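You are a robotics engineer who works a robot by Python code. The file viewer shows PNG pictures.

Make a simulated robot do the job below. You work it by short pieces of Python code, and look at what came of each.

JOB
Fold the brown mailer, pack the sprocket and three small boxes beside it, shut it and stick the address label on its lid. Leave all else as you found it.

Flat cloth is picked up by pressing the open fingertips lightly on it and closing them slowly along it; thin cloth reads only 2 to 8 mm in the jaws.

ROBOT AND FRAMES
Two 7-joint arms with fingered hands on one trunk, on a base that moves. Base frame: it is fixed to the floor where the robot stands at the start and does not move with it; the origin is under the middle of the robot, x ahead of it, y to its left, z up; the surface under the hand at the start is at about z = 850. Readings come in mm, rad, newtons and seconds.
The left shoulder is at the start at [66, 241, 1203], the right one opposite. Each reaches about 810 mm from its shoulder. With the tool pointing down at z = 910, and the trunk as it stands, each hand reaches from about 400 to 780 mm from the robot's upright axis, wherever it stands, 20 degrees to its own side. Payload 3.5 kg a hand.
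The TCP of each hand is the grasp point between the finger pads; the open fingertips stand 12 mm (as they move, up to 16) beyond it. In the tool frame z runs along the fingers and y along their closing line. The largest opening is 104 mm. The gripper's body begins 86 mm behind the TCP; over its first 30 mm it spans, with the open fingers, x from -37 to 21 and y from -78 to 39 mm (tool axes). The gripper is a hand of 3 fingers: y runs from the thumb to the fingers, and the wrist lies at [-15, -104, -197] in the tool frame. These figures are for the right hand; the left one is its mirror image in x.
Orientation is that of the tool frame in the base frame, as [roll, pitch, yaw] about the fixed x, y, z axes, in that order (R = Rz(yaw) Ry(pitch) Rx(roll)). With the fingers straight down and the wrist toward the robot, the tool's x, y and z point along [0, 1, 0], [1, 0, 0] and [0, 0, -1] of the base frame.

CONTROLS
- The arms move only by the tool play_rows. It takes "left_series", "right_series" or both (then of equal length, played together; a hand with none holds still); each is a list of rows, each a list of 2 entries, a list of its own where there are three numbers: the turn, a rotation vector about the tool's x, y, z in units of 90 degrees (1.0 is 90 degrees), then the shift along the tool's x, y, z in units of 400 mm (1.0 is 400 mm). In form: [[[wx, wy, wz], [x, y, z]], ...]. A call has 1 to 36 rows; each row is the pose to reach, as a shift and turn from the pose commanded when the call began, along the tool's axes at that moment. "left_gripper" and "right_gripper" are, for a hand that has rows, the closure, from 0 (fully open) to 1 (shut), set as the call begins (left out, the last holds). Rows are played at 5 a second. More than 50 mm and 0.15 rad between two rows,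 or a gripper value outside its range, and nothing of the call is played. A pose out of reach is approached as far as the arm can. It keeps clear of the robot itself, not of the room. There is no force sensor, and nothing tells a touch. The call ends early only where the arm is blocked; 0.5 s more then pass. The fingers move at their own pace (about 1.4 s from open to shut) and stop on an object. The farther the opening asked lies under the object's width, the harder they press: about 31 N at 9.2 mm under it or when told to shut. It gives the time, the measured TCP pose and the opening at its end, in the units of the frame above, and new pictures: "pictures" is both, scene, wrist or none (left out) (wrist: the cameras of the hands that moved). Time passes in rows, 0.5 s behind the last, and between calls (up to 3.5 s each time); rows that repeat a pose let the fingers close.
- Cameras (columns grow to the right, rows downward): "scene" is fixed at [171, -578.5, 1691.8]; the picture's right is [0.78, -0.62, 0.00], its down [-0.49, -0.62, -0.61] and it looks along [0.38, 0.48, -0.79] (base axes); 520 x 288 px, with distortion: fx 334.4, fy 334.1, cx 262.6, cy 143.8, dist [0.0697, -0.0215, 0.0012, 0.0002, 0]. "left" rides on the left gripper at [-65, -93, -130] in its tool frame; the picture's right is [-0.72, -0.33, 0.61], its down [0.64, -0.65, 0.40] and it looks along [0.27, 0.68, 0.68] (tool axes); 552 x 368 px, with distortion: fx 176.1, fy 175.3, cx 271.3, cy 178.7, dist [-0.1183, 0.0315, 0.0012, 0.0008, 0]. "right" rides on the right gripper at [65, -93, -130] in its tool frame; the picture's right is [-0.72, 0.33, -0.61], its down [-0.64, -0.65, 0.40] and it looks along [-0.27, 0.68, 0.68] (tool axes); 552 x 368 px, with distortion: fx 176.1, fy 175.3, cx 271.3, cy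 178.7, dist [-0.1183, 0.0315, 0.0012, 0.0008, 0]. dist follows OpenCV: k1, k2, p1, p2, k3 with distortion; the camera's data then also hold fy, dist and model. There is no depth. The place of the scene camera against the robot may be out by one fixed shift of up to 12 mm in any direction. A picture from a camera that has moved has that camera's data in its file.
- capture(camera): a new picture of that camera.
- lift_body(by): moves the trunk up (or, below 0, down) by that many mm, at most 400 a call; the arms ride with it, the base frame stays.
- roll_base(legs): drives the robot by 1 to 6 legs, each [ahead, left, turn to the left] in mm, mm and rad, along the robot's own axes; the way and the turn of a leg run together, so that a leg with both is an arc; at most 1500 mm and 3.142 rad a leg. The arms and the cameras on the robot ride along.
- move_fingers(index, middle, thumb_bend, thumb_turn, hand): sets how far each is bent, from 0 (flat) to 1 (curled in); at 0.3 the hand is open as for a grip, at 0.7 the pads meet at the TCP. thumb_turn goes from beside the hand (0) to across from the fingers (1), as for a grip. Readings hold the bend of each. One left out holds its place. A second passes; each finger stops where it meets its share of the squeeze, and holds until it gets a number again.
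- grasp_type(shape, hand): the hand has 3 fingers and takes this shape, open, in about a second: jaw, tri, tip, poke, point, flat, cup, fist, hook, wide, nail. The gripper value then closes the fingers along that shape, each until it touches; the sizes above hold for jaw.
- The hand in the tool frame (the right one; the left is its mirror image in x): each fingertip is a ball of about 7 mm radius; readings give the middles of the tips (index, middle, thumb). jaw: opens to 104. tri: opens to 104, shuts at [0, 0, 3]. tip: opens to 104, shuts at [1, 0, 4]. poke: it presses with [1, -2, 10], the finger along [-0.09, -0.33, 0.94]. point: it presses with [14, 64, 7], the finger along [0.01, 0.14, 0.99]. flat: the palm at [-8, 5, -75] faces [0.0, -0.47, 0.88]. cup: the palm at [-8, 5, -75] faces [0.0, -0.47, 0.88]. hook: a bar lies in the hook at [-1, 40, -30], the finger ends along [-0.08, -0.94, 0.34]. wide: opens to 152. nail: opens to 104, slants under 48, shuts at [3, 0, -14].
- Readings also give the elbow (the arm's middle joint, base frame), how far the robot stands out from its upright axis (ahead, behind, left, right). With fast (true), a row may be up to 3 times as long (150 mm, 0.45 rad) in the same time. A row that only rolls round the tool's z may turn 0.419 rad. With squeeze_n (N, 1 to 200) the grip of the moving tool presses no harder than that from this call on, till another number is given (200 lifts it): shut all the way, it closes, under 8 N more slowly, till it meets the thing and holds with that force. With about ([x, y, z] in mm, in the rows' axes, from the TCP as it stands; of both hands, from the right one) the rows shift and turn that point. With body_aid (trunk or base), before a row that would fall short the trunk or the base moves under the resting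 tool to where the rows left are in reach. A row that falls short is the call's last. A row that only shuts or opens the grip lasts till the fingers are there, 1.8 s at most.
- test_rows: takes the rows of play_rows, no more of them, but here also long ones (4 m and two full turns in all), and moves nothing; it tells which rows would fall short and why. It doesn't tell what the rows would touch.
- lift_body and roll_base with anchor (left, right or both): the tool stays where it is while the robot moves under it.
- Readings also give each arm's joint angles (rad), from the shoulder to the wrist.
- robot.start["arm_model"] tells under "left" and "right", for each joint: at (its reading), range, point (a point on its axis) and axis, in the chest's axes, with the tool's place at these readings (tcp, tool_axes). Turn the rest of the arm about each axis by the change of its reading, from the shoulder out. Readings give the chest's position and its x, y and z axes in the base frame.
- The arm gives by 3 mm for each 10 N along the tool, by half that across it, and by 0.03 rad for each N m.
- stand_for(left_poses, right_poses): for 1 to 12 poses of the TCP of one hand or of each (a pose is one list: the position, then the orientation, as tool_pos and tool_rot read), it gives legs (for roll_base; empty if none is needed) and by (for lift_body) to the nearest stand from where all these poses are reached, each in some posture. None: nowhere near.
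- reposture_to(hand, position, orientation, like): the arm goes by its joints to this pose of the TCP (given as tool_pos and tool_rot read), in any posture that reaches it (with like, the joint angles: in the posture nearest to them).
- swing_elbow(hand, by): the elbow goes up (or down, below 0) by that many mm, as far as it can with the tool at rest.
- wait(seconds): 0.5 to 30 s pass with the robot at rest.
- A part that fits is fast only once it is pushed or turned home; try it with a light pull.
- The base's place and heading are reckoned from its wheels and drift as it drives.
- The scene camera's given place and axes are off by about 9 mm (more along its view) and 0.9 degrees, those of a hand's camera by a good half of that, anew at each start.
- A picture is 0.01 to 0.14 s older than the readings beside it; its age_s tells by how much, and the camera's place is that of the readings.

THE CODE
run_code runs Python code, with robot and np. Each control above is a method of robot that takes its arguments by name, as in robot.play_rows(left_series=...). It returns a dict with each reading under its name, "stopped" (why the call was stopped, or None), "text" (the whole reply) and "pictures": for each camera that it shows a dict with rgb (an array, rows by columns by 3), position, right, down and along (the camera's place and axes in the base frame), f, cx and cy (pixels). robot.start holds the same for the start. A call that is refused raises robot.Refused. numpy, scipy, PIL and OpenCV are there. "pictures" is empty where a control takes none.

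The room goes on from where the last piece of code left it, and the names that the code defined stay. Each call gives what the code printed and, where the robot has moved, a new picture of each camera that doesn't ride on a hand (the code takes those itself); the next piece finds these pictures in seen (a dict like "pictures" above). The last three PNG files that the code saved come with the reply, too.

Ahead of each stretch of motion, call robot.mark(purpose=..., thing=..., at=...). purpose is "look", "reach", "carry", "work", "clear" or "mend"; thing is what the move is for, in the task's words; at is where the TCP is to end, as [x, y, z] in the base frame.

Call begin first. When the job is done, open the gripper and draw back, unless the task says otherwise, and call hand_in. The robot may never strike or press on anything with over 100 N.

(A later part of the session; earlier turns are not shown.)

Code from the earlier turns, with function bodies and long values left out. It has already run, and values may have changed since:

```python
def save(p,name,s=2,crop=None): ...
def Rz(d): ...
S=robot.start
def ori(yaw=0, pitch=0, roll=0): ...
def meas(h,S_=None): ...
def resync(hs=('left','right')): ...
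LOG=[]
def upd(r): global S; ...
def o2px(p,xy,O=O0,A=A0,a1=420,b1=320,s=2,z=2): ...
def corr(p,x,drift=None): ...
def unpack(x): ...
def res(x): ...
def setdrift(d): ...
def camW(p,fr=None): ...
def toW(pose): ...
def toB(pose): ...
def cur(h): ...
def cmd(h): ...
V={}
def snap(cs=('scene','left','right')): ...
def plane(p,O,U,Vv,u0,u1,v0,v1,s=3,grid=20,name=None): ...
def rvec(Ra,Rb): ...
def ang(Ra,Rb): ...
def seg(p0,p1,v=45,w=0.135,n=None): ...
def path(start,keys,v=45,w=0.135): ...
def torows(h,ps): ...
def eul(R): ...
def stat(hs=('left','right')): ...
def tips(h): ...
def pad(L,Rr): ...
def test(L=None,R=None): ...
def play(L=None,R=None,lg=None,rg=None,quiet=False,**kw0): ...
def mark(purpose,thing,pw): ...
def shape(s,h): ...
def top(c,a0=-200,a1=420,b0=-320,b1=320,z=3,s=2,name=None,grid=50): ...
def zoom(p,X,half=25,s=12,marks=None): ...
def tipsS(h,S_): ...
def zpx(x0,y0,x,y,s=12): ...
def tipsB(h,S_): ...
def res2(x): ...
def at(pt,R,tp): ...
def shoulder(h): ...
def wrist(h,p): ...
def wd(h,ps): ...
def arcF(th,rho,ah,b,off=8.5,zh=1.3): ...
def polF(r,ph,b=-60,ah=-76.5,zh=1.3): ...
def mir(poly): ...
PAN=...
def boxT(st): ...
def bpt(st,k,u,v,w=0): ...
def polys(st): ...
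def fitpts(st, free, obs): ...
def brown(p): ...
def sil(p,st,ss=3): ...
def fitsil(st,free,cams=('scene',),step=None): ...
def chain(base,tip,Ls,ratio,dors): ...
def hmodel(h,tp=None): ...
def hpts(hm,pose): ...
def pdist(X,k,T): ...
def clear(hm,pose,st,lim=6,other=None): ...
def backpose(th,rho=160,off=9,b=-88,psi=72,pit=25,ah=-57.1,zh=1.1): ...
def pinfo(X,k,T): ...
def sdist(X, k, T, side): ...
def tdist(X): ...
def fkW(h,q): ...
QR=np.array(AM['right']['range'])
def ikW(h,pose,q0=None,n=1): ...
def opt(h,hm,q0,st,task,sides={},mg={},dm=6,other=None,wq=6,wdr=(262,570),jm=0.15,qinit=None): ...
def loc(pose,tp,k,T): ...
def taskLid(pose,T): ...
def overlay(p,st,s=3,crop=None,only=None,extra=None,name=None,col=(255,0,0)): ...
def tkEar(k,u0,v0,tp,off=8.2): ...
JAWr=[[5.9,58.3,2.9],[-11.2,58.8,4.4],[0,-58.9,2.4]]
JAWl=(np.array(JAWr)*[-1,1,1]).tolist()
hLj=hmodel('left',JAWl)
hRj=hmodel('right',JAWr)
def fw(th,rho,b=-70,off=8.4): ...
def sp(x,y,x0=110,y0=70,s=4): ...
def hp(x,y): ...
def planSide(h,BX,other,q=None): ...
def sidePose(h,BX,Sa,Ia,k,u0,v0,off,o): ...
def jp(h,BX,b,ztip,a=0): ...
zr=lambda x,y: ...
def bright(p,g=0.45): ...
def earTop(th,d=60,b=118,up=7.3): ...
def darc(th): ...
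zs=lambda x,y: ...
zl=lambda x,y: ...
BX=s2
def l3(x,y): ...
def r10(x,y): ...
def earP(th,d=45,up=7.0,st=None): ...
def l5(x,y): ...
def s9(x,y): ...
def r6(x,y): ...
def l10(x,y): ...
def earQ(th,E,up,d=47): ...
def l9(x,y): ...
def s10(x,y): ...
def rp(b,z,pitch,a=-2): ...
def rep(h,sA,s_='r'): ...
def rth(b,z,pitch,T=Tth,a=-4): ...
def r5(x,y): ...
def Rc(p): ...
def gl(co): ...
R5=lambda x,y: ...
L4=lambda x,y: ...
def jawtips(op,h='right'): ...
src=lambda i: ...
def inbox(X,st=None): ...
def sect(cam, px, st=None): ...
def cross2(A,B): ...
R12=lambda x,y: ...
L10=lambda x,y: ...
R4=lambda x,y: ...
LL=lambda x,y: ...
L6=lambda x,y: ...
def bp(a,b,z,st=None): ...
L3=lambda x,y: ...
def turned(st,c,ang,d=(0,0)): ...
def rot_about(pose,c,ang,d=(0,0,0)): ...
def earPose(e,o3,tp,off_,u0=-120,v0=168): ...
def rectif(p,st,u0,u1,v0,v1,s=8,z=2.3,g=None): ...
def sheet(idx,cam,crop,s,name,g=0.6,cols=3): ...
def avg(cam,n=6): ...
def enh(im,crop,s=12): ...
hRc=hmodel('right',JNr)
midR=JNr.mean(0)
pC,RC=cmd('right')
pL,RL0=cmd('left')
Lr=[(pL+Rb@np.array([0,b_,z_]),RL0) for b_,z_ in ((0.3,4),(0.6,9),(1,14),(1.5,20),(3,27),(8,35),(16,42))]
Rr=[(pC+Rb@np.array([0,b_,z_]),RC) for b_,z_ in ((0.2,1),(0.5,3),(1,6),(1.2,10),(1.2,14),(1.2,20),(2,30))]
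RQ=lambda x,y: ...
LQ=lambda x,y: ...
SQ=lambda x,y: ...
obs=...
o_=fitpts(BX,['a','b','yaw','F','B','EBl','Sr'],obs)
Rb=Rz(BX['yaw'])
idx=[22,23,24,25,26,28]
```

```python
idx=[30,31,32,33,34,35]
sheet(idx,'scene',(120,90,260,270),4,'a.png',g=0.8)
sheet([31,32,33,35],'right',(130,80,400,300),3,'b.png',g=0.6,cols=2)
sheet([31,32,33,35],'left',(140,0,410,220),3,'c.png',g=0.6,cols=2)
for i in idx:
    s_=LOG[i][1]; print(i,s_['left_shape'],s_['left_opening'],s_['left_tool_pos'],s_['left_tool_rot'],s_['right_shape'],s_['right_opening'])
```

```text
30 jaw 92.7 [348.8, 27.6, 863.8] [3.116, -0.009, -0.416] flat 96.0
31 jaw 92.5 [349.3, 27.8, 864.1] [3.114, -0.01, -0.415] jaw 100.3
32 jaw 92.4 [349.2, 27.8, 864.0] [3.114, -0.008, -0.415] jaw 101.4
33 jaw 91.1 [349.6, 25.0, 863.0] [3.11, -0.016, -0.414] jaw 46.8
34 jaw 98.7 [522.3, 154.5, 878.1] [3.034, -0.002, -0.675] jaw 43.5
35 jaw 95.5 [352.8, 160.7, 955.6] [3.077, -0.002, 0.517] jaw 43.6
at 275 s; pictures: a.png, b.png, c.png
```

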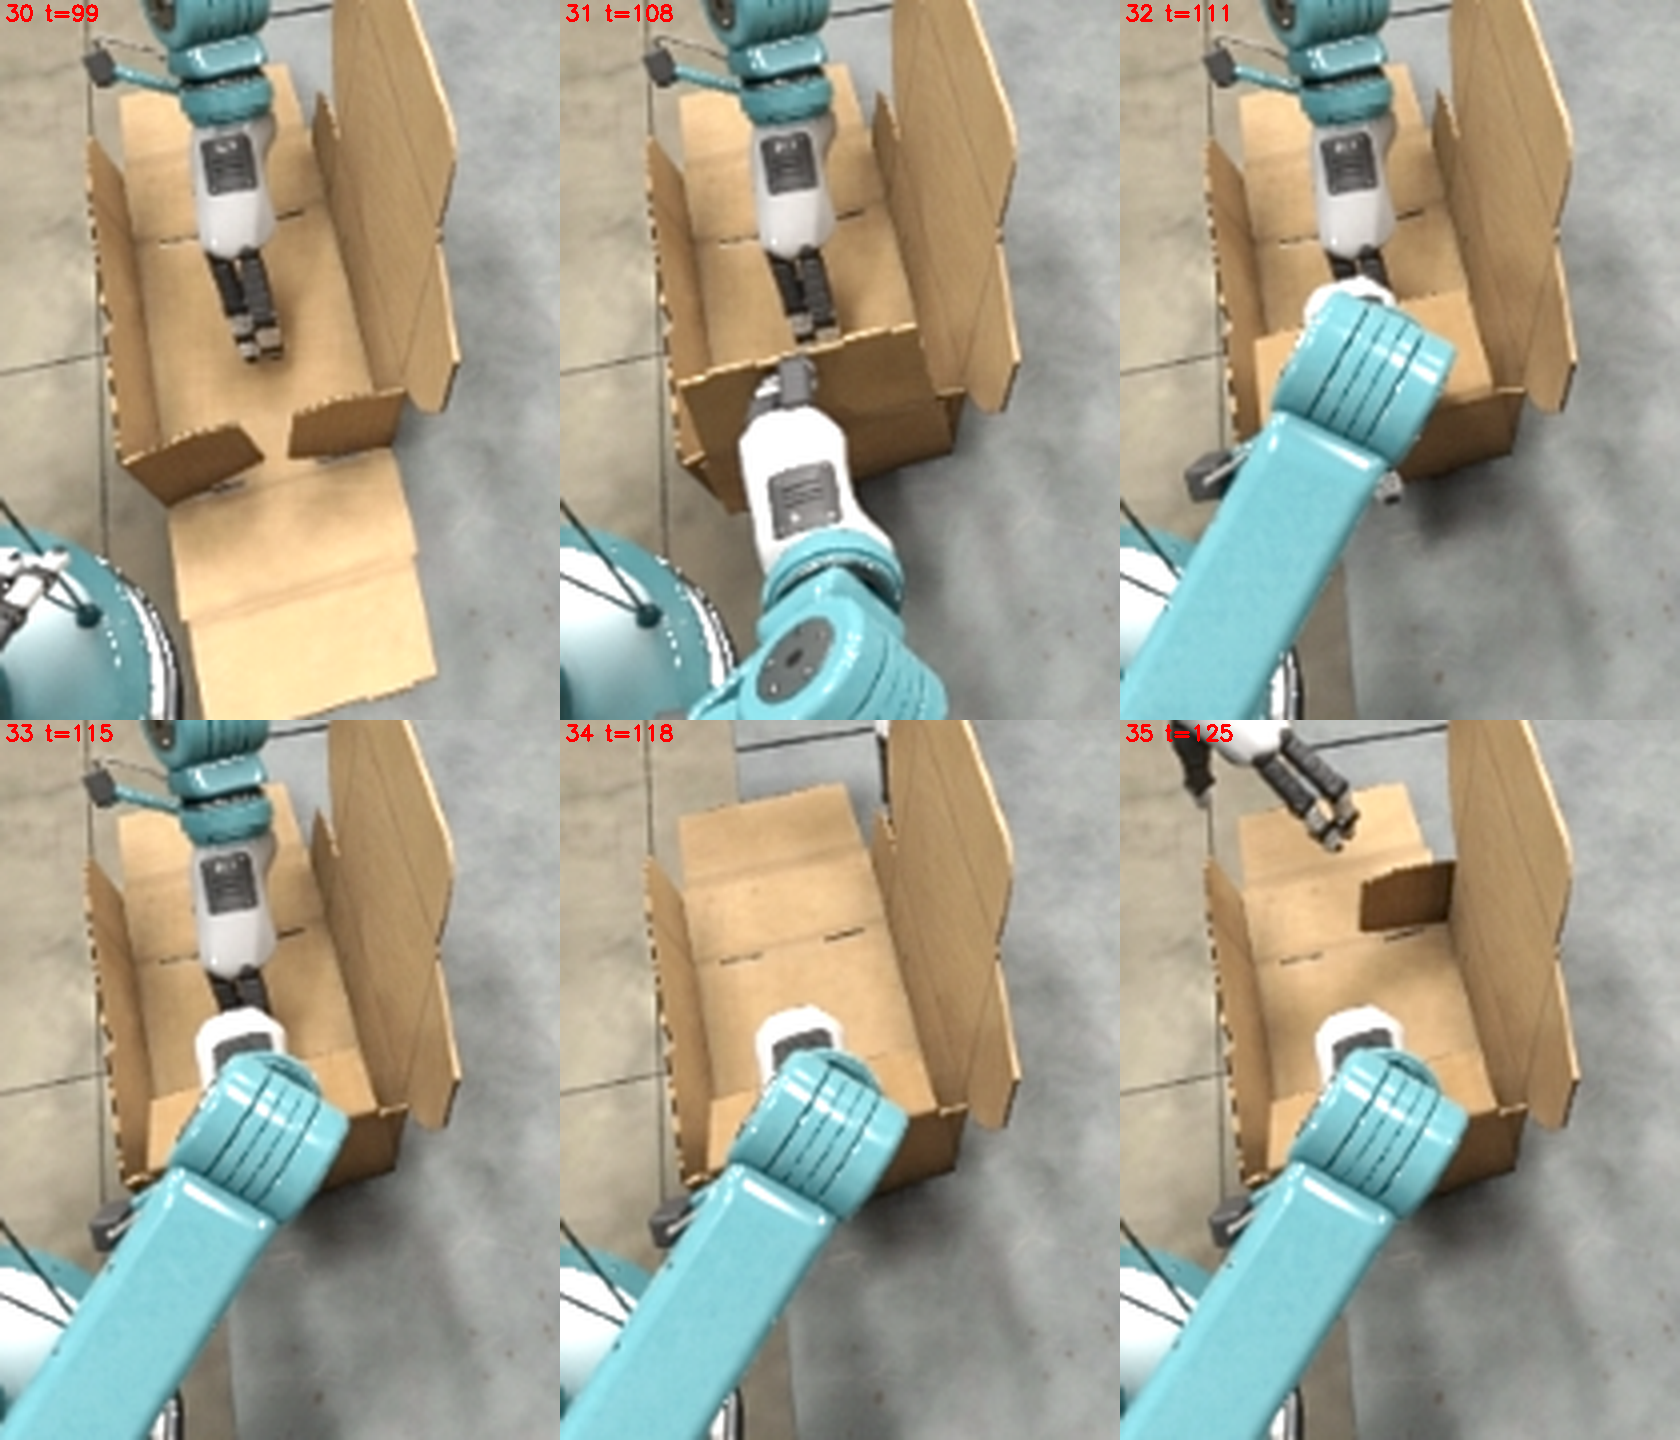

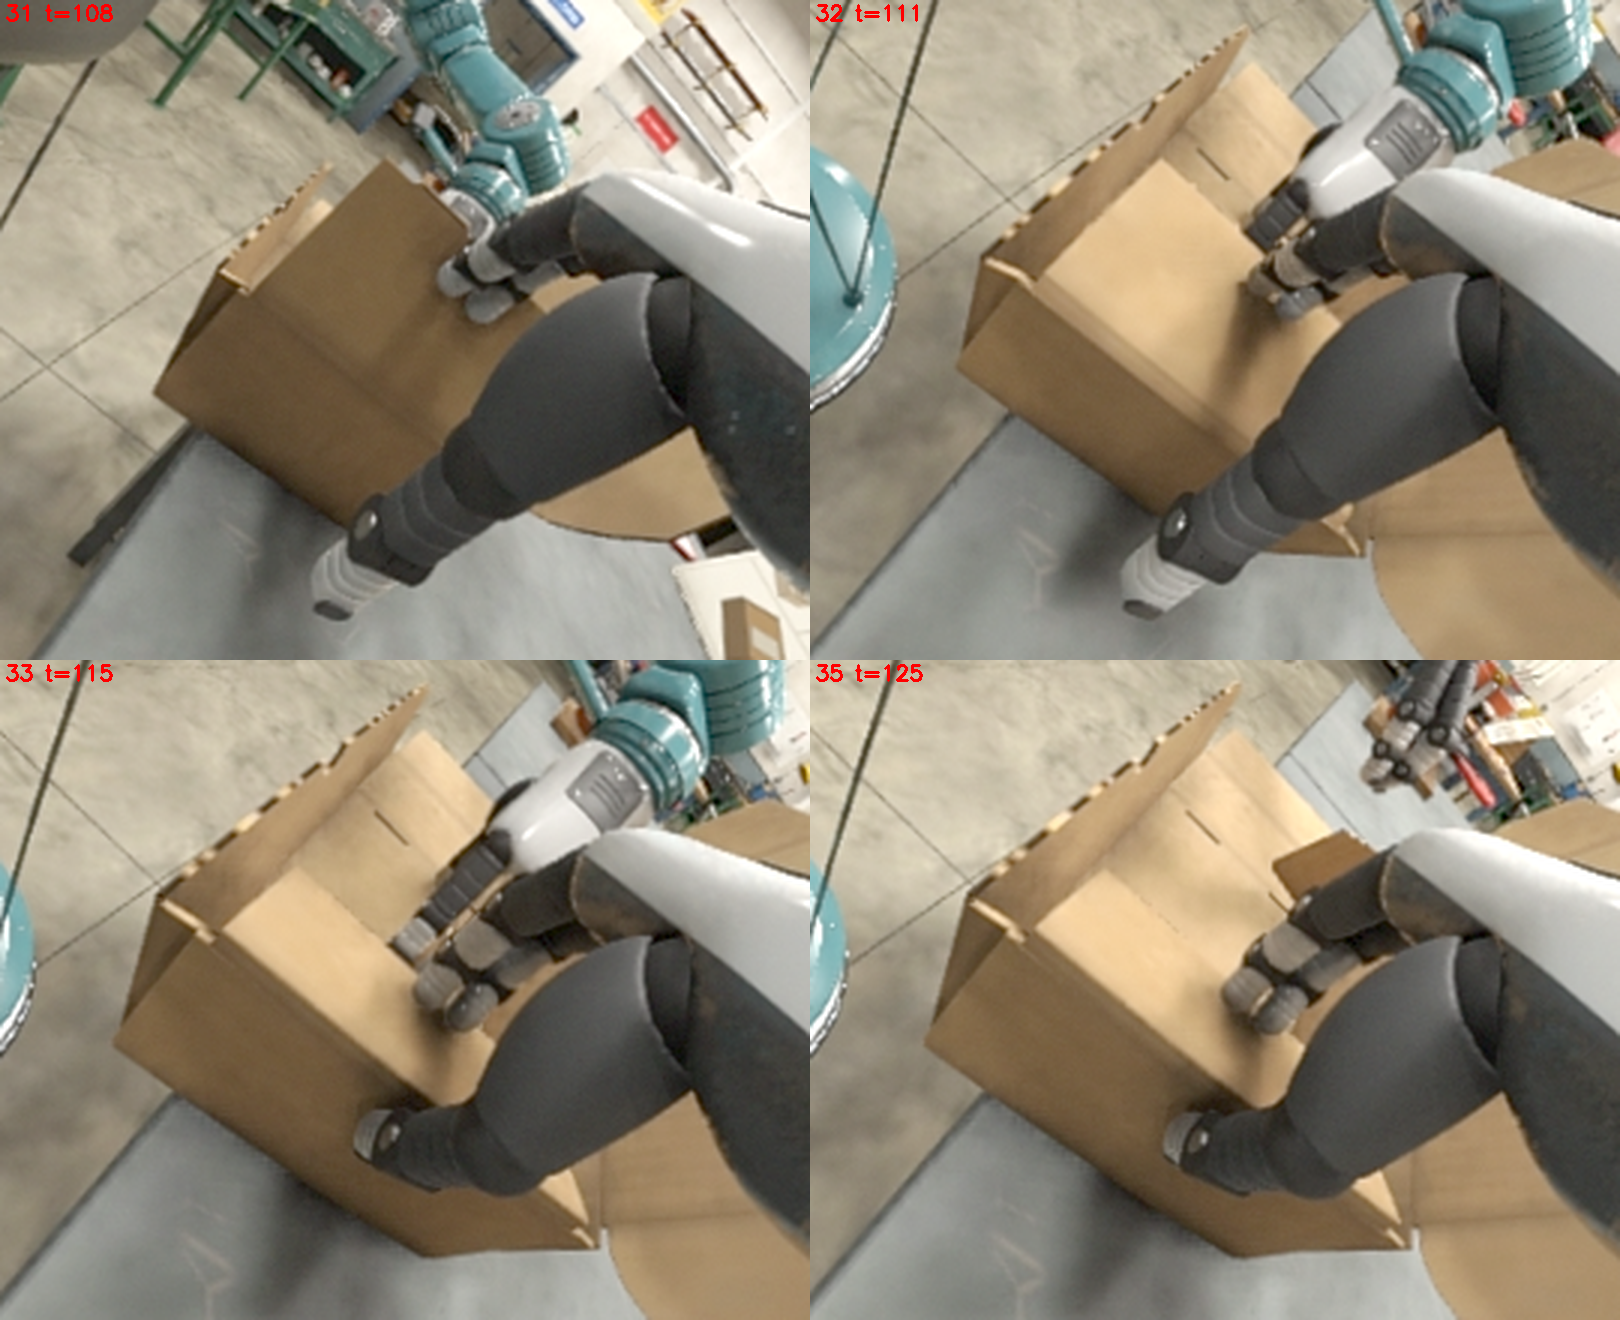

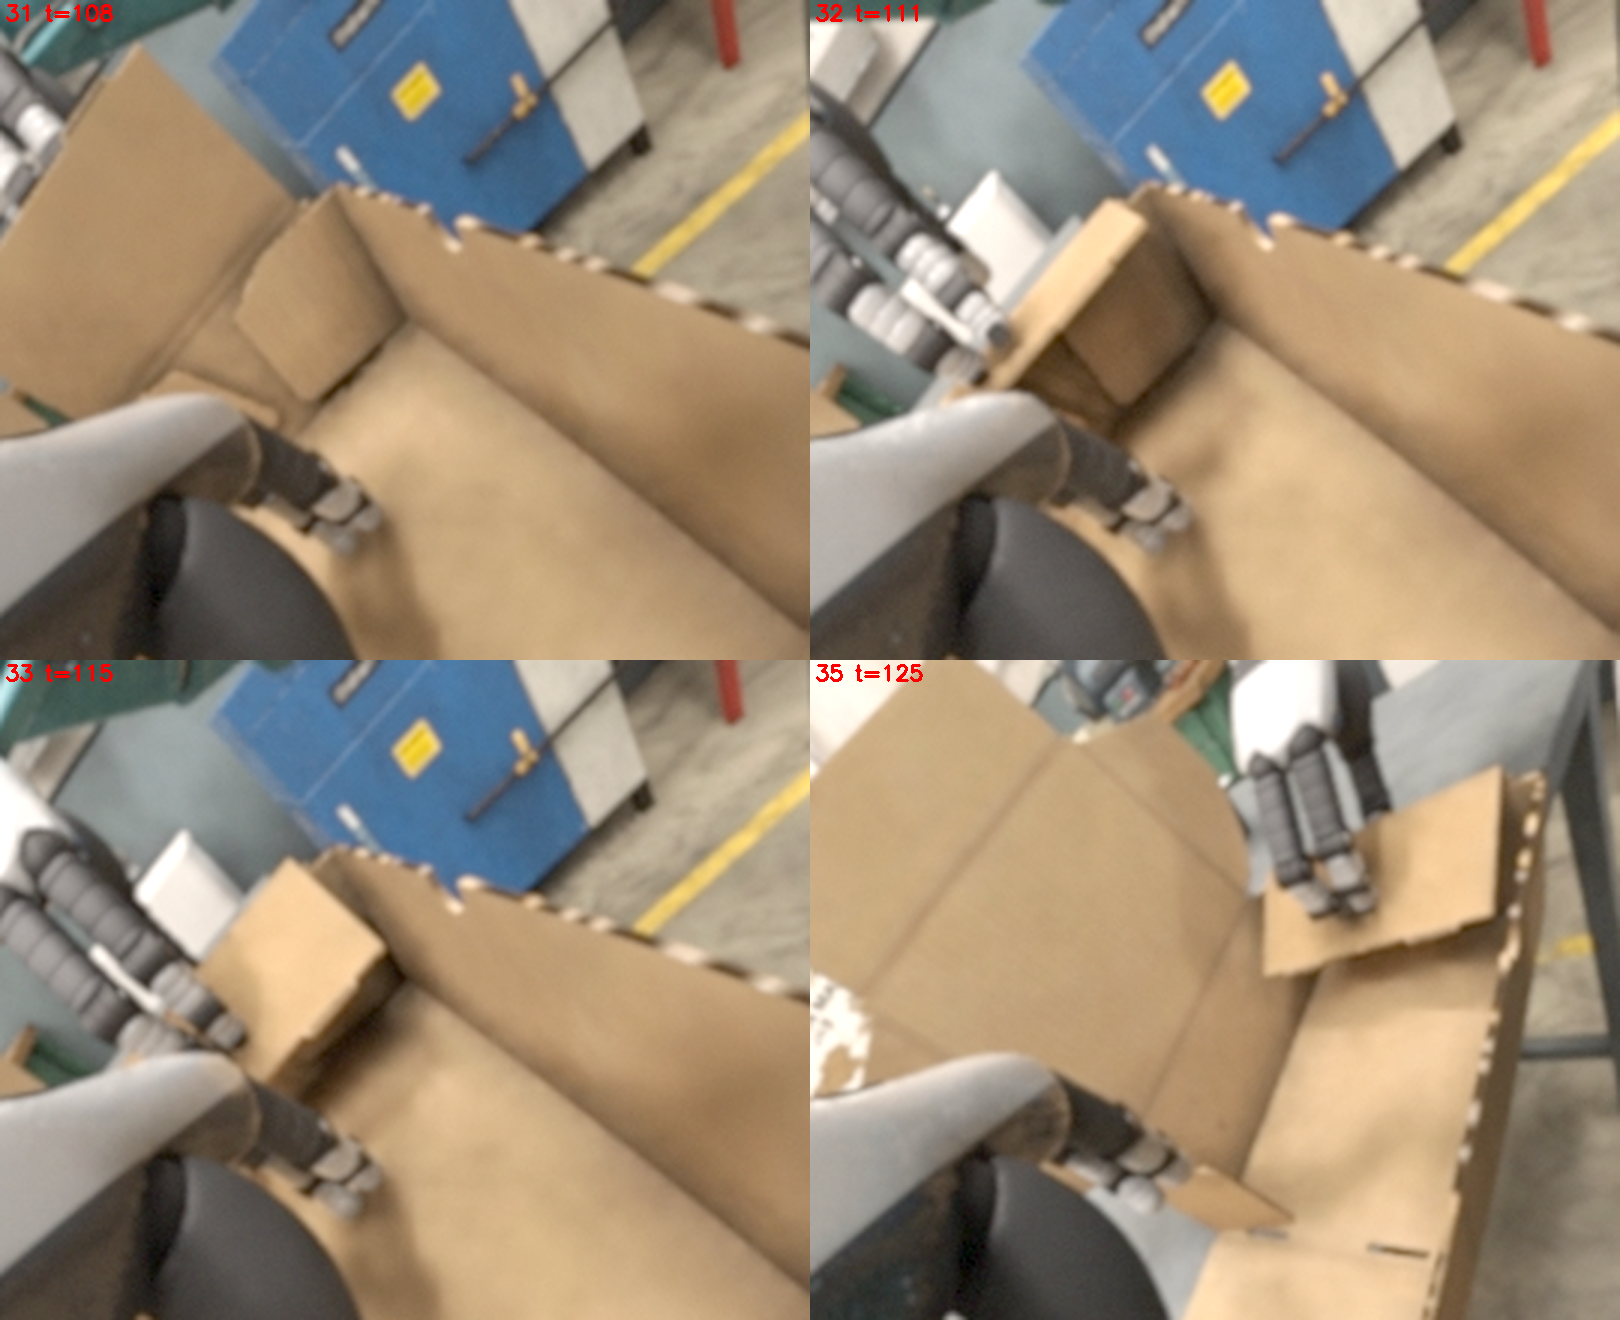

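```python
print(PAN['EFl'],PAN['EBl'],PAN['Sl'],PAN['Pl'],PAN['F'],PAN['B'],PAN['L'],PAN['T'],PAN['Dl'],sep='\n')
for F_ in (83,86,90):
    s=dict(BX); s['F']=F_; print(F_,[inbox(bpt(s,'EFl',u,v)).round(1).tolist() for u,v in PAN['EFl'][3]])
s=dict(BX); s['Sl']=90; print(inbox(bpt(s,'Sl',0,197)))
for ab in ((-76.5,118),(-77.5,197),(-70,280),(-76.5,-118)): print(ab,bpt(BX,'base',*ab).round(1))
pR,RR=cur('right'); hRj_=hmodel('right',JAWr)
for b_,yaw_,pit in ((-45,90,0),(-45,75,0),(-50,60,0),(-40,65,8)):
    Rh=Rb@ori(yaw_,pit,0); ph=(bp(15,b_,13),Rh)
    print(b_,yaw_,inbox(ph[0]+np.array(JAWr)@Rh.T).round().tolist(),clear(hRj,ph,BX,lim=6),wd('right',[ph]),np.round(ikW('right',ph)[1],2))
```

```text
('F', (0, 115.5), (1, 0), [(-79, 115.5), (-79, 187), (-138, 187), (-149, 165), (-152, 115.5)])
('B', (0, 115.5), (1, 0), [(79, 115.5), (79, 187), (138, 187), (149, 165), (152, 115.5)])
('base', (0, 118), (1, 0), [(-77.5, 118), (77.5, 118), (77.5, 197), (-77.5, 197)])
('Sl', (0, 197), (1, 0), [(-74, 197), (74, 197), (74, 205), (-74, 205)])
('base', (-76.5, 0), (0, 1), [(-76.5, -115.8), (-76.5, 115.8), (-154.6, 115.8), (-154.6, -115.8)])
('base', (76.5, 0), (0, -1), [(76.5, -115.8), (76.5, 115.8), (155, 115.8), (155, -115.8)])
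('B', (155, 0), (0, -1), [(155, -107), (155, 107), (302, 107), (302, -107)])
('L', (302, 0), (0, -1), [(302, -103), (302, 103), (358, 101), (370, 95), (374, 83), (374, -83), (370, -95), (358, -101)])
('L', (0, 107), (1, 0), [(155.5, 107), (158, 122), (170, 143), (190, 161), (220, 177), (273, 177), (297, 107)])
83 [[-76.8, 115.5, 3.6], [-5.8, 115.5, 12.3], [-13.0, 115.5, 70.9], [-36.2, 115.5, 79.1], [-85.7, 115.5, 76.0]]
86 [[-76.7, 115.5, 3.6], [-5.3, 115.5, 8.6], [-9.5, 115.5, 67.4], [-32.2, 115.5, 76.9], [-81.8, 115.5, 76.4]]
90 [[-76.5, 115.5, 3.6], [-5.0, 115.5, 3.6], [-5.0, 115.5, 62.6], [-27.0, 115.5, 73.6], [-76.5, 115.5, 76.6]]
[  0.  118.   80.1]
(-76.5, 118) [-201.1  123.7    1.1]
(-77.5, 197) [-216.8  201.1    1.1]
(-70, 280) [-225.   284.     1.1]
(-76.5, -118) [-156.8 -108.1    1.1]
-45 90 [[9.0, 13.0, 10.0], [26.0, 14.0, 9.0], [15.0, -104.0, 11.0]] {'idx-base': 5, 'idxTip-base': 1, 'mid-base': 3, 'midTip-base': -1, 'thb-base': 5, 'thbTip-base': 1, 'thb-EBr': 5, 'thbTip-EBr': 3, 'link-Dr': 4, 'wrist-Dr': -6, 'thbTip-Sr': 6, 'thb-Ir': -1, 'thbTip-Ir': -2, 'idxTip-table': 3, 'mid-table': 5, 'midTip-table': 2, 'thbTip-table': 3} [490] [ 1.03  0.29 -0.97  1.34  1.4  -1.36 -0.99]
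-45 75 [[24.0, 13.0, 10.0], [41.0, 9.0, 9.0], [-0.0, -102.0, 11.0]] {'idx-base': 5, 'idxTip-base': 1, 'mid-base': 3, 'midTip-base': -1, 'thb-base': 5, 'thbTip-base': 1, 'thb-Ir': 1, 'thbTip-Ir': 0, 'idxTip-table': 3, 'mid-table': 5, 'midTip-table': 2, 'thbTip-table': 3} [464] [ 0.98  0.36 -0.98  1.5   1.27 -1.24 -0.67]
-50 60 [[39.0, 3.0, 10.0], [54.0, -5.0, 9.0], [-14.0, -101.0, 11.0]] {'idx-base': 5, 'idxTip-base': 1, 'mid-base': 3, 'midTip-base': -1, 'thb-base': 5, 'thbTip-base': 1, 'thb-Ir': 2, 'thbTip-Ir': 1, 'idxTip-table': 3, 'mid-table': 5, 'midTip-table': 2, 'thbTip-table': 3} [439] [ 0.94  0.41 -0.98  1.64  1.09 -1.17 -0.33]
-40 65 [[34.0, 15.0, 18.0], [50.0, 9.0, 17.0], [-10.0, -93.0, 2.0]] {'thb-base': -2, 'thbTip-base': -7, 'thb-table': 0, 'thbTip-table': -5} [442] [ 0.87  0.42 -0.91  1.62  1.2  -1.08 -0.54]
at 275 s; pictures: none, as the robot has not moved
```

```python
J66=jawtips(66,'left'); hL66=hmodel('left',J66); m66=(J66[0]+J66[1])/2
Rh=Rb@ori(75,14,0); ph=at(bp(8,-22,9),Rh,midR); oth=(hRc,ph)
print(clear(hRc,ph,BX,lim=10),wd('right',[ph]),np.round(ikW('right',ph)[1],2))
def sP(Sa,Ia,k,u0,v0,off,o,tp=None):
    s=dict(BX); s['Sl']=Sa; s['Pl']=Ia*0.6; s['Il']=Ia*0.4
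    return at(bpt(s,k+'l',u0,v0,-off),Rb@ori(-o[0],o[1],0),J66[1] if tp is None else tp),s
steps=[(0,0,'S',-102,185,26,(45,58)),(0,0,'S',-65,185,24,(45,58)),(5,0,'S',-65,185,16,(45,58)),(18,0,'S',-65,185,13,(50,57)),(33,0,'S',-65,188,11,(58,54)),(48,0,'I',-62,208,8.2,(66,48)),(62,0,'I',-50,228,8.2,(76,41)),(76,0,'I',-30,243,8.2,(84,33),m66),(90,0,'I',-10,249,8.2,(90,25),m66),
 (91,22,'I',-3,251,8.2,(90,18),m66),(91,45,'I',0,253,8.2,(90,11),m66),(91,68,'I',0,255,8.2,(90,5),m66),(90.5,90,'I',0,257,8.2,(90,0),m66)]
SP=[]; q=None
for st_ in steps:
    p_,s=sP(*st_); r_=ikW('left',p_,q); q=r_[1]; SP.append((p_,s))
    print(st_[:2],np.round(q,2),inbox(p_[0]+J66@p_[1].T).round().tolist(),wd('left',[p_]),clear(hL66,p_,s,lim=5,other=oth))
```

```text
{'idx-base': 2, 'idxTip-base': -1, 'mid-base': 2, 'midTip-base': 0, 'thb-base': 2, 'thbTip-base': -1, 'idx-table': 5, 'idxTip-table': 2, 'mid-table': 5, 'midTip-table': 2, 'thb-table': 4, 'thbTip-table': 1} [457] [ 0.83  0.39 -0.87  1.54  1.39 -1.1  -0.83]
(0, 0) [-0.61  0.13  0.15  1.8  -0.77  0.89  0.84] [[-114.0, 173.0, -25.0], [-102.0, 185.0, -25.0], [-141.0, 208.0, -93.0]] [406] {}
(0, 0) [-0.51  0.17  0.13  1.77 -0.79  0.84  0.9 ] [[-77.0, 173.0, -23.0], [-65.0, 185.0, -23.0], [-104.0, 208.0, -91.0]] [412] {'idx-Sl': 2, 'mid-Sl': -8, 'mid-Pl': -4, 'mid-Il': 2}
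(5, 0) [-0.53  0.18  0.14  1.83 -0.79  0.81  0.93] [[-77.0, 174.0, -9.0], [-65.0, 186.0, -9.0], [-104.0, 210.0, -77.0]] [399] {'idx-Sl': -2, 'mid-Sl': -8, 'mid-Pl': -2, 'mid-Il': 4}
(18, 0) [-0.54  0.29  0.13  1.9  -0.81  0.79  1.04] [[-78.0, 175.0, 9.0], [-65.0, 186.0, 9.0], [-103.0, 213.0, -58.0]] [385] {'idx-Sl': -4, 'idxTip-Sl': 2, 'mid-Sl': -7, 'midTip-Sl': 5, 'mid-Pl': -3, 'mid-Il': 1}
(33, 0) [-0.52  0.46  0.11  1.97 -0.83  0.76  1.2 ] [[-79.0, 174.0, 30.0], [-65.0, 183.0, 30.0], [-100.0, 218.0, -35.0]] [369] {'idx-Sl': -4, 'idxTip-Sl': -2, 'mid-Sl': -8, 'midTip-Sl': 3, 'idx-Pl': 3, 'mid-Pl': -7, 'mid-Il': -4}
(48, 0) [-0.51  0.72  0.12  2.09 -0.87  0.69  1.43] [[-78.0, 177.0, 62.0], [-62.0, 184.0, 62.0], [-95.0, 230.0, 3.0]] [341] {'idx-Sl': 2, 'idxTip-Sl': -1, 'idx-Pl': -3, 'idxTip-Pl': -3, 'mid-Pl': 0, 'midTip-Pl': 1, 'idx-Il': -4, 'idxTip-Il': -3, 'mid-Il': -9, 'midTip-Il': 0}
(62, 0) [-0.36  1.    0.07  2.13 -0.89  0.7   1.66] [[-66.0, 173.0, 94.0], [-50.0, 177.0, 94.0], [-76.0, 234.0, 42.0]] [332] {'idx-Il': -9, 'idxTip-Il': -4, 'mid-Il': -8, 'midTip-Il': 0}
(76, 0) [ 0.11  1.17 -0.25  2.08 -0.96  0.76  1.92] [[-38.0, 155.0, 120.0], [-22.0, 157.0, 120.0], [-40.0, 224.0, 78.0]] [344] {'idx-Il': -5, 'idxTip-Il': -1, 'mid-Il': -8, 'midTip-Il': 1}
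(90, 0) [ 0.58  1.08 -0.55  2.   -1.17  0.94  2.19] [[-18.0, 126.0, 132.0], [-1.0, 126.0, 132.0], [-13.0, 200.0, 99.0]] [361] {'idx-Il': -2, 'idxTip-Il': 0, 'mid-Il': -8, 'midTip-Il': 0}
(91, 22) [ 0.78  1.01 -0.68  2.02 -1.36  1.02  2.42] [[-11.0, 104.0, 133.0], [5.0, 104.0, 133.0], [-6.0, 182.0, 110.0]] [358] {'idx-Il': 1, 'idxTip-Il': 0, 'mid-Il': -3, 'midTip-Il': 0}
(91, 45) [ 0.92  0.92 -0.79  2.01 -1.52  1.12  2.6 ] [[-8.0, 84.0, 126.0], [9.0, 84.0, 126.0], [-2.0, 164.0, 112.0]] [360] {'idx-Il': 2, 'idxTip-Il': 0, 'mid-Il': 0, 'midTip-Il': 0}
(91, 68) [ 1.    0.83 -0.87  1.99 -1.64  1.2   2.71] [[-8.0, 68.0, 112.0], [9.0, 68.0, 112.0], [-3.0, 148.0, 106.0]] [364] {'idx-Il': 3, 'idxTip-Il': 0, 'mid-Il': 2, 'midTip-Il': 0}
(90.5, 90) [ 1.04  0.76 -0.94  1.96 -1.72  1.26  2.76] [[-8.0, 59.0, 92.0], [9.0, 59.0, 92.0], [-3.0, 140.0, 94.0]] [371] {'idx-Il': 4, 'idxTip-Il': 0, 'mid-Il': 3, 'midTip-Il': 0}
at 275 s; pictures: none, as the robot has not moved
```

```python
def fixoff(p_,s,keys=('Sl','Pl','Il'),k='Il',m=0.0):
    T=boxT(s); X=hpts(hL66,p_); d=min((sdist(X,k_,T,-1)-hL66[2])[:26].min() for k_ in keys)
    n_=T[k][0][:,2]; return (p_[0]+n_*(d-m),p_[1]),d
steps=[(0,0,'S',-108,185,36,(45,54)),(0,0,'S',-66,185,33,(45,54)),(5,0,'S',-65,185,22,(45,54)),(18,0,'S',-65,185,19,(50,53)),(33,0,'S',-65,188,17,(58,49)),(48,0,'I',-60,208,15,(66,42)),(62,0,'I',-48,228,14,(76,34)),(76,0,'I',-28,243,12,(84,25),m66),(90,0,'I',-10,249,11,(90,17),m66),
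 (91,22,'I',-3,251,8.5,(90,13),m66),(91,45,'I',0,253,8.2,(90,9),m66),(91,68,'I',0,255,8.2,(90,4),m66),(90.5,90,'I',0,257,8.2,(90,0),m66)]
SP=[]
for st_ in steps:
    p_,s=sP(*st_); SP.append((p_,s))
    print(st_[:2],inbox(p_[0]+J66@p_[1].T).round().tolist(),wd('left',[p_]),clear(hL66,p_,s,lim=5,other=oth))
pL,RL0=cmd('left'); pC,RC=cmd('right')
E0=SP[0][0]
keys=[(bp(-75,20,135),Rb@ori(-75,22,4),48),(bp(-135,120,95),Rb@ori(-58,36,0),48),(E0[0]+Rb@np.array([-22,4,30]),Rb@ori(-47,51,0),45),E0+(30,)]
LA=path((pL,RL0),keys); LB=path(LA[-1],[SP[1][0]],v=22); LC=path(LB[-1],[s_[0] for s_ in SP[2:9]],v=20,w=0.12); LD=path(LC[-1],[s_[0] for s_ in SP[9:]],v=14,w=0.1)
print([clear(hL66,p_,BX,lim=8) for p_ in LA+LB],wd('left',LA))
test(L=LA+LB+LC+LD)
RA=path((pC,RC),[(ph[0]+Rb@np.array([0,-12,85]),Rb@ori(80,9,0),35),(ph[0]+[0,0,35],Rh,35),(ph[0]+[0,0,12],Rh,22)])
print(len(LA),len(RA),[clear(hRc,r_,BX,lim=8,other=(hL66,LA[min(i,len(LA)-1)])) for i,r_ in enumerate(RA)]); test(R=RA)
```

```text
(0, 0) [[-120.0, 173.0, -35.0], [-108.0, 185.0, -35.0], [-150.0, 212.0, -100.0]] [398] {}
(0, 0) [[-78.0, 173.0, -32.0], [-66.0, 185.0, -32.0], [-108.0, 212.0, -97.0]] [404] {'mid-Sl': -7, 'mid-Pl': -5, 'mid-Il': 0}
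(5, 0) [[-77.0, 175.0, -15.0], [-65.0, 187.0, -15.0], [-107.0, 213.0, -80.0]] [388] {'idx-Sl': -1, 'mid-Sl': -8, 'mid-Pl': -4, 'mid-Il': 2}
(18, 0) [[-78.0, 177.0, 4.0], [-65.0, 188.0, 4.0], [-106.0, 219.0, -60.0]] [375] {'idx-Sl': -2, 'mid-Sl': -8, 'mid-Pl': -7, 'mid-Il': -2}
(33, 0) [[-79.0, 177.0, 25.0], [-65.0, 186.0, 25.0], [-103.0, 226.0, -35.0]] [355] {'idx-Sl': -2, 'idxTip-Sl': 4, 'mid-Sl': -6, 'idx-Pl': 2, 'mid-Pl': -9, 'mid-Il': -7}
(48, 0) [[-76.0, 182.0, 58.0], [-60.0, 189.0, 58.0], [-95.0, 241.0, 5.0]] [328] {'idx-Sl': 4, 'idxTip-Sl': 4, 'idx-Pl': 0, 'idxTip-Pl': 2, 'mid-Pl': 4, 'idx-Il': -4, 'idxTip-Il': 2, 'mid-Il': -8}
(62, 0) [[-64.0, 178.0, 92.0], [-48.0, 182.0, 92.0], [-75.0, 245.0, 48.0]] [319] {'idx-Il': -6, 'idxTip-Il': 2, 'mid-Il': -9}
(76, 0) [[-36.0, 159.0, 119.0], [-20.0, 161.0, 119.0], [-38.0, 233.0, 87.0]] [333] {'idx-Il': -3, 'idxTip-Il': 3, 'mid-Il': -9, 'midTip-Il': 5}
(90, 0) [[-18.0, 129.0, 132.0], [-1.0, 129.0, 132.0], [-13.0, 207.0, 110.0]] [352] {'idx-Il': -2, 'idxTip-Il': 3, 'mid-Il': -7, 'midTip-Il': 3}
(91, 22) [[-11.0, 105.0, 134.0], [6.0, 105.0, 134.0], [-5.0, 184.0, 117.0]] [355] {'idx-Il': 1, 'idxTip-Il': 0, 'mid-Il': -4, 'midTip-Il': 0}
(91, 45) [[-8.0, 84.0, 126.0], [9.0, 84.0, 126.0], [-3.0, 164.0, 115.0]] [359] {'idx-Il': 2, 'idxTip-Il': 0, 'mid-Il': 0, 'midTip-Il': 0}
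(91, 68) [[-8.0, 68.0, 112.0], [9.0, 68.0, 112.0], [-2.0, 148.0, 107.0]] [364] {'idx-Il': 3, 'idxTip-Il': 0, 'mid-Il': 2, 'midTip-Il': 0}
(90.5, 90) [[-8.0, 59.0, 92.0], [9.0, 59.0, 92.0], [-3.0, 140.0, 94.0]] [371] {'idx-Il': 4, 'idxTip-Il': 0, 'mid-Il': 3, 'midTip-Il': 0}
[{}, {}, {}, {}, {}, {}, {}, {}, {}, {}, {}, {}, {}, {'mid-Sl': -7, 'mid-Pl': -5, 'mid-Il': 0}] [329, 295, 263, 227, 204, 197, 229, 268, 311, 357, 378, 398]
37 rows: left hand would fall short: row 4, 5, 6, 7, 8, 9, 10, 19, 20, 21, 22, 23, 24, 25, 26, 27, 28, 29, 30, 31, 32, 33, 34, 35 (row 4: joint 4 at its end (1 is at the shoulder); short by 11.0 mm and 0.035 rad; another posture of the arm reaches the last pose; with body_aid the robot looks for a place from which the rows are in reach)
left fingertips at the last pose, as now bent (base frame): [[377.0, 98.0, 949.0], [393.0, 89.0, 947.0], [381.0, 85.0, 952.0]]
12 7 [{}, {}, {}, {}, {}, {}, {}]
7 rows: every row is in reach
right fingertips at the last pose, as now bent (base frame): [[355.0, -26.0, 862.0], [368.0, -34.0, 862.0], [361.0, -30.0, 864.0]]
at 276 s; pictures: scene
```

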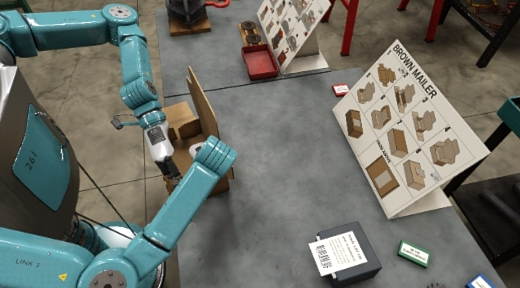

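```python
print(QR.round(2).tolist(), shoulder('left').round())
JL=np.array(JAWl)
early=[(0,0,'S',-100,185,26,(45,58)),(0,0,'S',-65,185,25,(45,58)),(5,0,'S',-65,185,19,(45,58)),(18,0,'S',-65,185,17,(50,58)),(33,0,'S',-65,188,15,(57,56))]
E=[sidePose('left',BX,*e) for e in early]
for q0 in ([0.6,0.3,-1.0,1.8,1.9,-0.9,-1.0],[0.3,0.5,-0.8,1.8,2.2,-0.9,-1.5],[0.0,0.3,-0.5,1.8,0,0.6,0.5]):
    print([np.round(ikW('left',e_,q0)[1],2).tolist() for e_ in (E[0],E[3])])
sdl=planSide('left',BX,oth,q=np.array(S['left_joint angles']))
```

```text
[[-1.15, 2.97], [-0.4, 2.57], [-2.57, 2.57], [0.03, 2.51], [-2.86, 2.86], [-2.01, 2.01], [-3.0, 3.0]] [-494.  249.  355.]
[[-0.6, 0.24, 0.05, 1.72, 2.57, -0.87, -2.47], [-0.53, 0.39, 0.03, 1.79, 2.58, -0.79, -2.33]]
[[-0.6, 0.28, 0.01, 1.72, 2.64, -0.85, -2.52], [-0.53, 0.42, 0.01, 1.79, 2.63, -0.78, -2.37]]
[[-0.57, 0.53, -0.24, 1.72, -0.04, 0.77, 0.26], [-0.5, 0.68, -0.24, 1.79, -0.02, 0.7, 0.38]]
0 0 36.8 [ 1.52  0.22 -2.29  2.41  0.75 -1.91  2.26] [-0.3 -5.4 24.5] [-95. 183. -23.] [262] {'mid-Sl': 1}
0 0 43.0 [ 1.54  0.23 -2.29  2.4   0.74 -1.92  2.26] [ 0.5 -3.9 24.6] [-87. 183. -20.] [264] {'mid-Sl': -6}
4 0 43.9 [ 1.56  0.16 -2.32  2.42  0.77 -1.97  2.26] [-2.8 -2.  28.3] [-86. 180. -10.] [259] {'mid-Sl': -5}
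18 0 41.5 [ 1.67 -0.12 -2.49  2.41  0.91 -1.95  2.42] [-6.3  3.7 37. ] [-83. 180. -10.] [262] {'mid-Sl': -5, 'midTip-Sl': 3}
33 0 40.9 [ 1.73 -0.28 -2.53  2.4   1.05 -1.92  2.89] [11.6 16.4 24.7] [-83. 185. -12.] [265] {'idx-Sl': 0, 'idxTip-Sl': 2, 'mid-Sl': -5, 'mid-Pl': 3}
48 0 43.2 [ 1.8  -0.32 -2.48  2.41  1.19 -1.93  2.88] [14.9 19.8 29.2] [-80. 206. -16.] [262] {'idx-Sl': -4, 'idxTip-Sl': 1, 'idx-Pl': 1, 'mid-Pl': -1, 'mid-Il': -5}
62 0 50.7 [ 1.88 -0.35 -2.45  2.42  1.29 -1.95  2.91] [19.9 25.9 30.1] [-68. 231. -24.] [261] {'idx-Il': -8, 'mid-Il': -9}
76 0 51.9 [ 2.11 -0.09 -2.23  2.41  1.35 -1.89  2.89] [32.  23.8 13.5] [-32. 273. -26.] [261] {'idx-Il': -8, 'idxTip-Il': 3}
90 0 13.8 [ 1.67  1.37 -1.78  2.19  1.99 -0.55 -0.73] [-70.   16.8   1. ] [ -2. 262. -10.] [316] {'idx-Il': 1, 'idxTip-Il': 0, 'mid-Il': -1, 'midTip-Il': 2}
91 22 1.2 [ 1.62  1.21 -1.71  2.04  2.18 -0.64 -0.95] [-78.4  17.4   0.3] [  6. 263.  -8.] [354] {'idx-Il': 4, 'idxTip-Il': 1, 'mid-Il': 1, 'midTip-Il': 0}
91 45 0.9 [ 1.7   1.09 -1.76  2.01  2.04 -0.68 -0.75] [-79.6  11.5  -0.2] [  9. 263.  -8.] [360] {'idxTip-Il': 2, 'mid-Il': 2, 'midTip-Il': 0}
91 68 0.9 [ 1.75  0.98 -1.83  1.99  1.9  -0.7  -0.57] [-79.7   5.4  -0.3] [  9. 263.  -8.] [364] {'idxTip-Il': 2, 'mid-Il': 3, 'midTip-Il': 0}
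90 90 0.6 [ 1.78  0.9  -1.88  1.97  1.8  -0.72 -0.45] [-79.5   0.2  -0.2] [  9. 262.  -8.] [368] {'idxTip-Il': 2, 'mid-Il': 4, 'midTip-Il': 0}
at 276 s; pictures: none, as the robot has not moved
```

```python
sdl=planSide('left',BX,oth,q=ikW('left',E[0],[0.3,0.5,-0.8,1.8,2.2,-0.9,-1.5])[1])
qa=np.array(S['left_joint angles']); qb=ikW('left',E[0],sdl[0][2])[1]; print(qb.round(2))
for t in np.linspace(0,1,11):
    p_=fkW('left',qa+(qb-qa)*t)[0]; print(round(t,1),inbox(p_[0]).round(),eul(p_[1]),wd('left',[p_]),clear(hLj,p_,BX,lim=10))
```

```text
0 0 0.1 [-0.61  0.28  0.02  1.74  2.64 -0.84 -2.52] [-34.2  58.    0. ] [-100.  185.  -22.] [419] {}
0 0 5.6 [-0.45  0.24  0.    1.55  2.71 -0.98 -2.48] [-33.6  65.7  -5.9] [-66. 186. -22.] [455] {'mid-Sl': -2, 'mid-Pl': -2, 'mid-Il': 0}
4 0 12.5 [-0.49  0.15  0.03  1.59  2.73 -0.99 -2.57] [-28.8  68.5  -4.4] [-73. 185. -12.] [448] {'mid-Sl': -5, 'midTip-Sl': 4, 'mid-Pl': -1}
18 0 8.4 [-0.48  0.29 -0.01  1.65  2.74 -0.94 -2.37] [-36.6  67.  -10.4] [-67. 185. -16.] [436] {'idx-Sl': 2, 'idxTip-Sl': 2, 'mid-Sl': -2, 'mid-Pl': -2, 'mid-Il': -2}
33 0 4.3 [-0.51  0.54 -0.02  1.82  2.67 -0.8  -2.22] [-45.8  58.8  -5.5] [-65. 188. -15.] [401] {'idx-Sl': 1, 'idxTip-Sl': 1, 'mid-Sl': 1, 'mid-Pl': -1, 'mid-Il': -1}
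48 0 1.9 [-0.54  0.84  0.02  2.    2.63 -0.67 -2.05] [-54.4  49.8  -1.2] [-62. 208. -13.] [362] {'idxTip-Sl': 3, 'idx-Pl': 3, 'idxTip-Pl': 1, 'idx-Il': 2, 'idxTip-Il': 1, 'mid-Il': -1}
62 0 1.6 [-0.49  1.15  0.05  2.09  2.64 -0.63 -1.84] [-64.3  42.3  -0.5] [-52. 235. -11.] [342] {'idx-Il': 1, 'idxTip-Il': 0, 'mid-Il': -1, 'midTip-Il': 3}
76 0 2.5 [-0.03  1.3  -0.21  2.08  2.43 -0.66 -1.46] [-71.3  34.8   0.3] [-24. 255. -10.] [342] {'idx-Il': 1, 'idxTip-Il': 0, 'mid-Il': -1, 'midTip-Il': 2}
90 0 2.8 [ 0.5   1.13 -0.48  2.    2.05 -0.93 -1.04] [-78.7  26.6   0.6] [ -1. 262.  -8.] [362] {'idx-Il': 3, 'idxTip-Il': 1, 'mid-Il': 0, 'midTip-Il': 0}
91 22 1.4 [ 0.72  1.03 -0.61  2.01  1.82 -1.04 -0.77] [-79.4  18.8   0.1] [  6. 263.  -8.] [359] {'idx-Il': 4, 'idxTip-Il': 2, 'mid-Il': 1, 'midTip-Il': 0}
91 45 1.1 [ 0.86  0.93 -0.71  2.01  1.64 -1.15 -0.58] [-79.4  11.5   0. ] [  9. 263.  -8.] [359] {'idxTip-Il': 2, 'mid-Il': 2, 'midTip-Il': 0}
91 68 0.7 [ 0.94  0.84 -0.8   2.    1.51 -1.23 -0.47] [-79.3   5.3  -0. ] [  9. 263.  -8.] [362] {'idxTip-Il': 2, 'mid-Il': 3, 'midTip-Il': 0}
90 90 0.5 [ 0.98  0.79 -0.86  1.98  1.43 -1.29 -0.41] [-79.3   0.2  -0. ] [  9. 262.  -8.] [367] {'idxTip-Il': 2, 'mid-Il': 4, 'midTip-Il': 0}
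[-0.6   0.28  0.01  1.72  2.64 -0.85 -2.52]
0.0 [-54. -86. 116.] [-77.   18.6   7.5] [364] {}
0.1 [-85. -96. 103.] [-82.5  21.4   2.6] [370] {'thb-F': -3, 'thbTip-F': -7}
0.2 [-109. -101.   96.] [-87.2  26.8  -1.6] [376] {}
0.3 [-125. -101.   92.] [-90.4  34.1  -4.7] [382] {}
0.4 [-132.  -94.   88.] [-91.4  42.7  -6.4] [388] {}
0.5 [-131.  -79.   79.] [-89.4  51.3  -7.3] [394] {'flange-F': 3, 'link-F': -2, 'wrist-F': -5, 'link-EFl': 6, 'wrist-EFl': -3}
0.6 [-123.  -54.   63.] [-83.9  58.8  -7.7] [400] {'palm-F': -2, 'flange-F': -23, 'link-F': -27, 'wrist-F': 2, 'flange-EFl': -6, 'link-EFl': -26, 'wrist-EFl': 2}
0.7 [-113.  -15.   38.] [-74.8  63.9  -8. ] [405] {'mid-F': 7, 'midTip-F': 5, 'palm-F': 1, 'flange-F': -1, 'flange-EFl': -1, 'link-Sl': 9, 'wrist-Sl': 0, 'wrist-Pl': 2, 'wrist-Il': 2}
0.8 [-107.   40.    4.] [-62.7  65.5  -7.8] [411] {'idxTip-F': 9, 'mid-F': -7, 'midTip-F': -7, 'palm-F': 9}
0.9 [-112.  112.  -35.] [-48.6  63.3  -5.6] [417] {'mid-base': 10, 'midTip-base': 6, 'mid-F': -3, 'midTip-F': -3, 'mid-EFl': 4}
1.0 [-133.  202.  -72.] [-34.2  58.   -0. ] [422] {}
at 276 s; pictures: none, as the robot has not moved
```

```python
pL,RL0=cmd('left')
keys=[(bp(-55,30,150),Rb@ori(-86,27,4),48),(bp(-70,150,125),Rb@ori(-78,42,0),48),(bp(-125,200,45),Rb@ori(-60,54,0),45),(E[0][0]+Rb@np.array([-16,0,32]),Rb@ori(-49,58,0),40),E[0]+(30,)]
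LA=path((pL,RL0),keys); LB=path(LA[-1],[E[1]],v=20); LC=path(LB[-1],E[2:]+[s_[3] for s_ in sdl[5:9]],v=20,w=0.12); LD=path(LC[-1],[s_[3] for s_ in sdl[9:]],v=14,w=0.1)
print([clear(hLj,p_,BX,lim=8) for p_ in LA+LB],wd('left',LA),len(LA),len(LC),len(LD))
test(L=LA+LB+LC+LD)
```

```text
[{}, {}, {}, {}, {}, {}, {}, {}, {}, {}, {}, {}, {}, {}, {'mid-Sl': 7}, {'mid-Sl': -4, 'mid-Pl': -2, 'mid-Il': 0}] [338, 317, 301, 288, 285, 293, 290, 299, 319, 341, 365, 392, 407, 422] 14 15 8
39 rows: every row is in reach
left fingertips at the last pose, as now bent (base frame): [[380.0, 113.0, 950.0], [396.0, 104.0, 948.0], [384.0, 100.0, 953.0]]
at 276 s; pictures: scene
```

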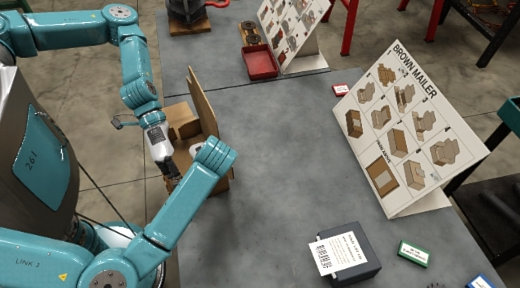

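```python
DR=np.array([0,-0.5,-6.0]); pC,RC=cmd('right')
RA=[(pC+[0,0,4],RC)]+path((pC+[0,0,4],RC),[(ph[0]-DR+Rb@np.array([0,-22,105]),Rb@ori(82,7,0),35),(ph[0]-DR+[0,0,45],Rh,35),(ph[0]-DR+[0,0,12],Rh,22)])+[(ph[0]-DR+[0,0,z_],Rh) for z_ in (4,-2,-7)]
print(len(RA),[clear(hRc,(r_[0]+DR,r_[1]),BX,lim=5,other=(hLj,LA[min(i,len(LA)-1)])) for i,r_ in enumerate(RA[:8])])
mark('reach','brown mailer left side wall',E[0][0])
play(L=LA,R=RA,lg=0.0,rg=1.0,squeeze_n=40)
snap(); print(inbox(tips('left')).round(1),inbox(tips('right')).round(1))
overlay(V['scene'],BX,5,(100,40,260,220),name='a.png',extra=tips('left')); overlay(bright(V['left'],0.7),BX,2,name='b.png',extra=tips('left')); overlay(bright(V['right'],0.6),BX,2,name='c.png');
```

```text
10 [{}, {}, {}, {}, {}, {}, {}, {'idxTip-base': 3, 'midTip-base': 4, 'thbTip-base': 3}]
left at [-268.5  192.7  -71.6] [-34.5  58.7  -0.1] dev [ 3.4 -2.7  0.8] 0.8deg open 101.8 q [-0.58  0.17  0.11  1.71  2.47 -0.92 -2.4 ]
   tips [[-245.3, 169.9, -23.0], [-233.8, 182.3, -23.6], [-292.9, 208.9, -124.0]] tool [[-5.7, 58.2, 2.1], [11.0, 58.9, 4.5], [-0.4, -60.0, 2.2]]
right at [-91.9  -3.6  12.7] [85.6 12.9 -0.3] dev [-0.  -3.   2.8] 1.1deg open 0.0 q [ 0.84  0.39 -0.86  1.55  1.36 -1.12 -0.81]
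   tips [[-98.7, -0.3, 10.2], [-83.5, -2.3, 11.1], [-91.3, -2.6, 12.8]] tool [[7.0, 2.1, 3.0], [-8.3, 1.5, 2.0], [-0.5, 1.0, 0.1]]
[[-111.2  171.7  -23. ]
 [ -97.7  181.8  -23.6]
 [-150.7  218.9 -124. ]] [[  0.8 -23.   10.2]
 [ 15.4 -27.8  11.1]
 [  7.6 -26.6  12.8]]
at 281 s; pictures: scene, a.png, b.png, c.png
```

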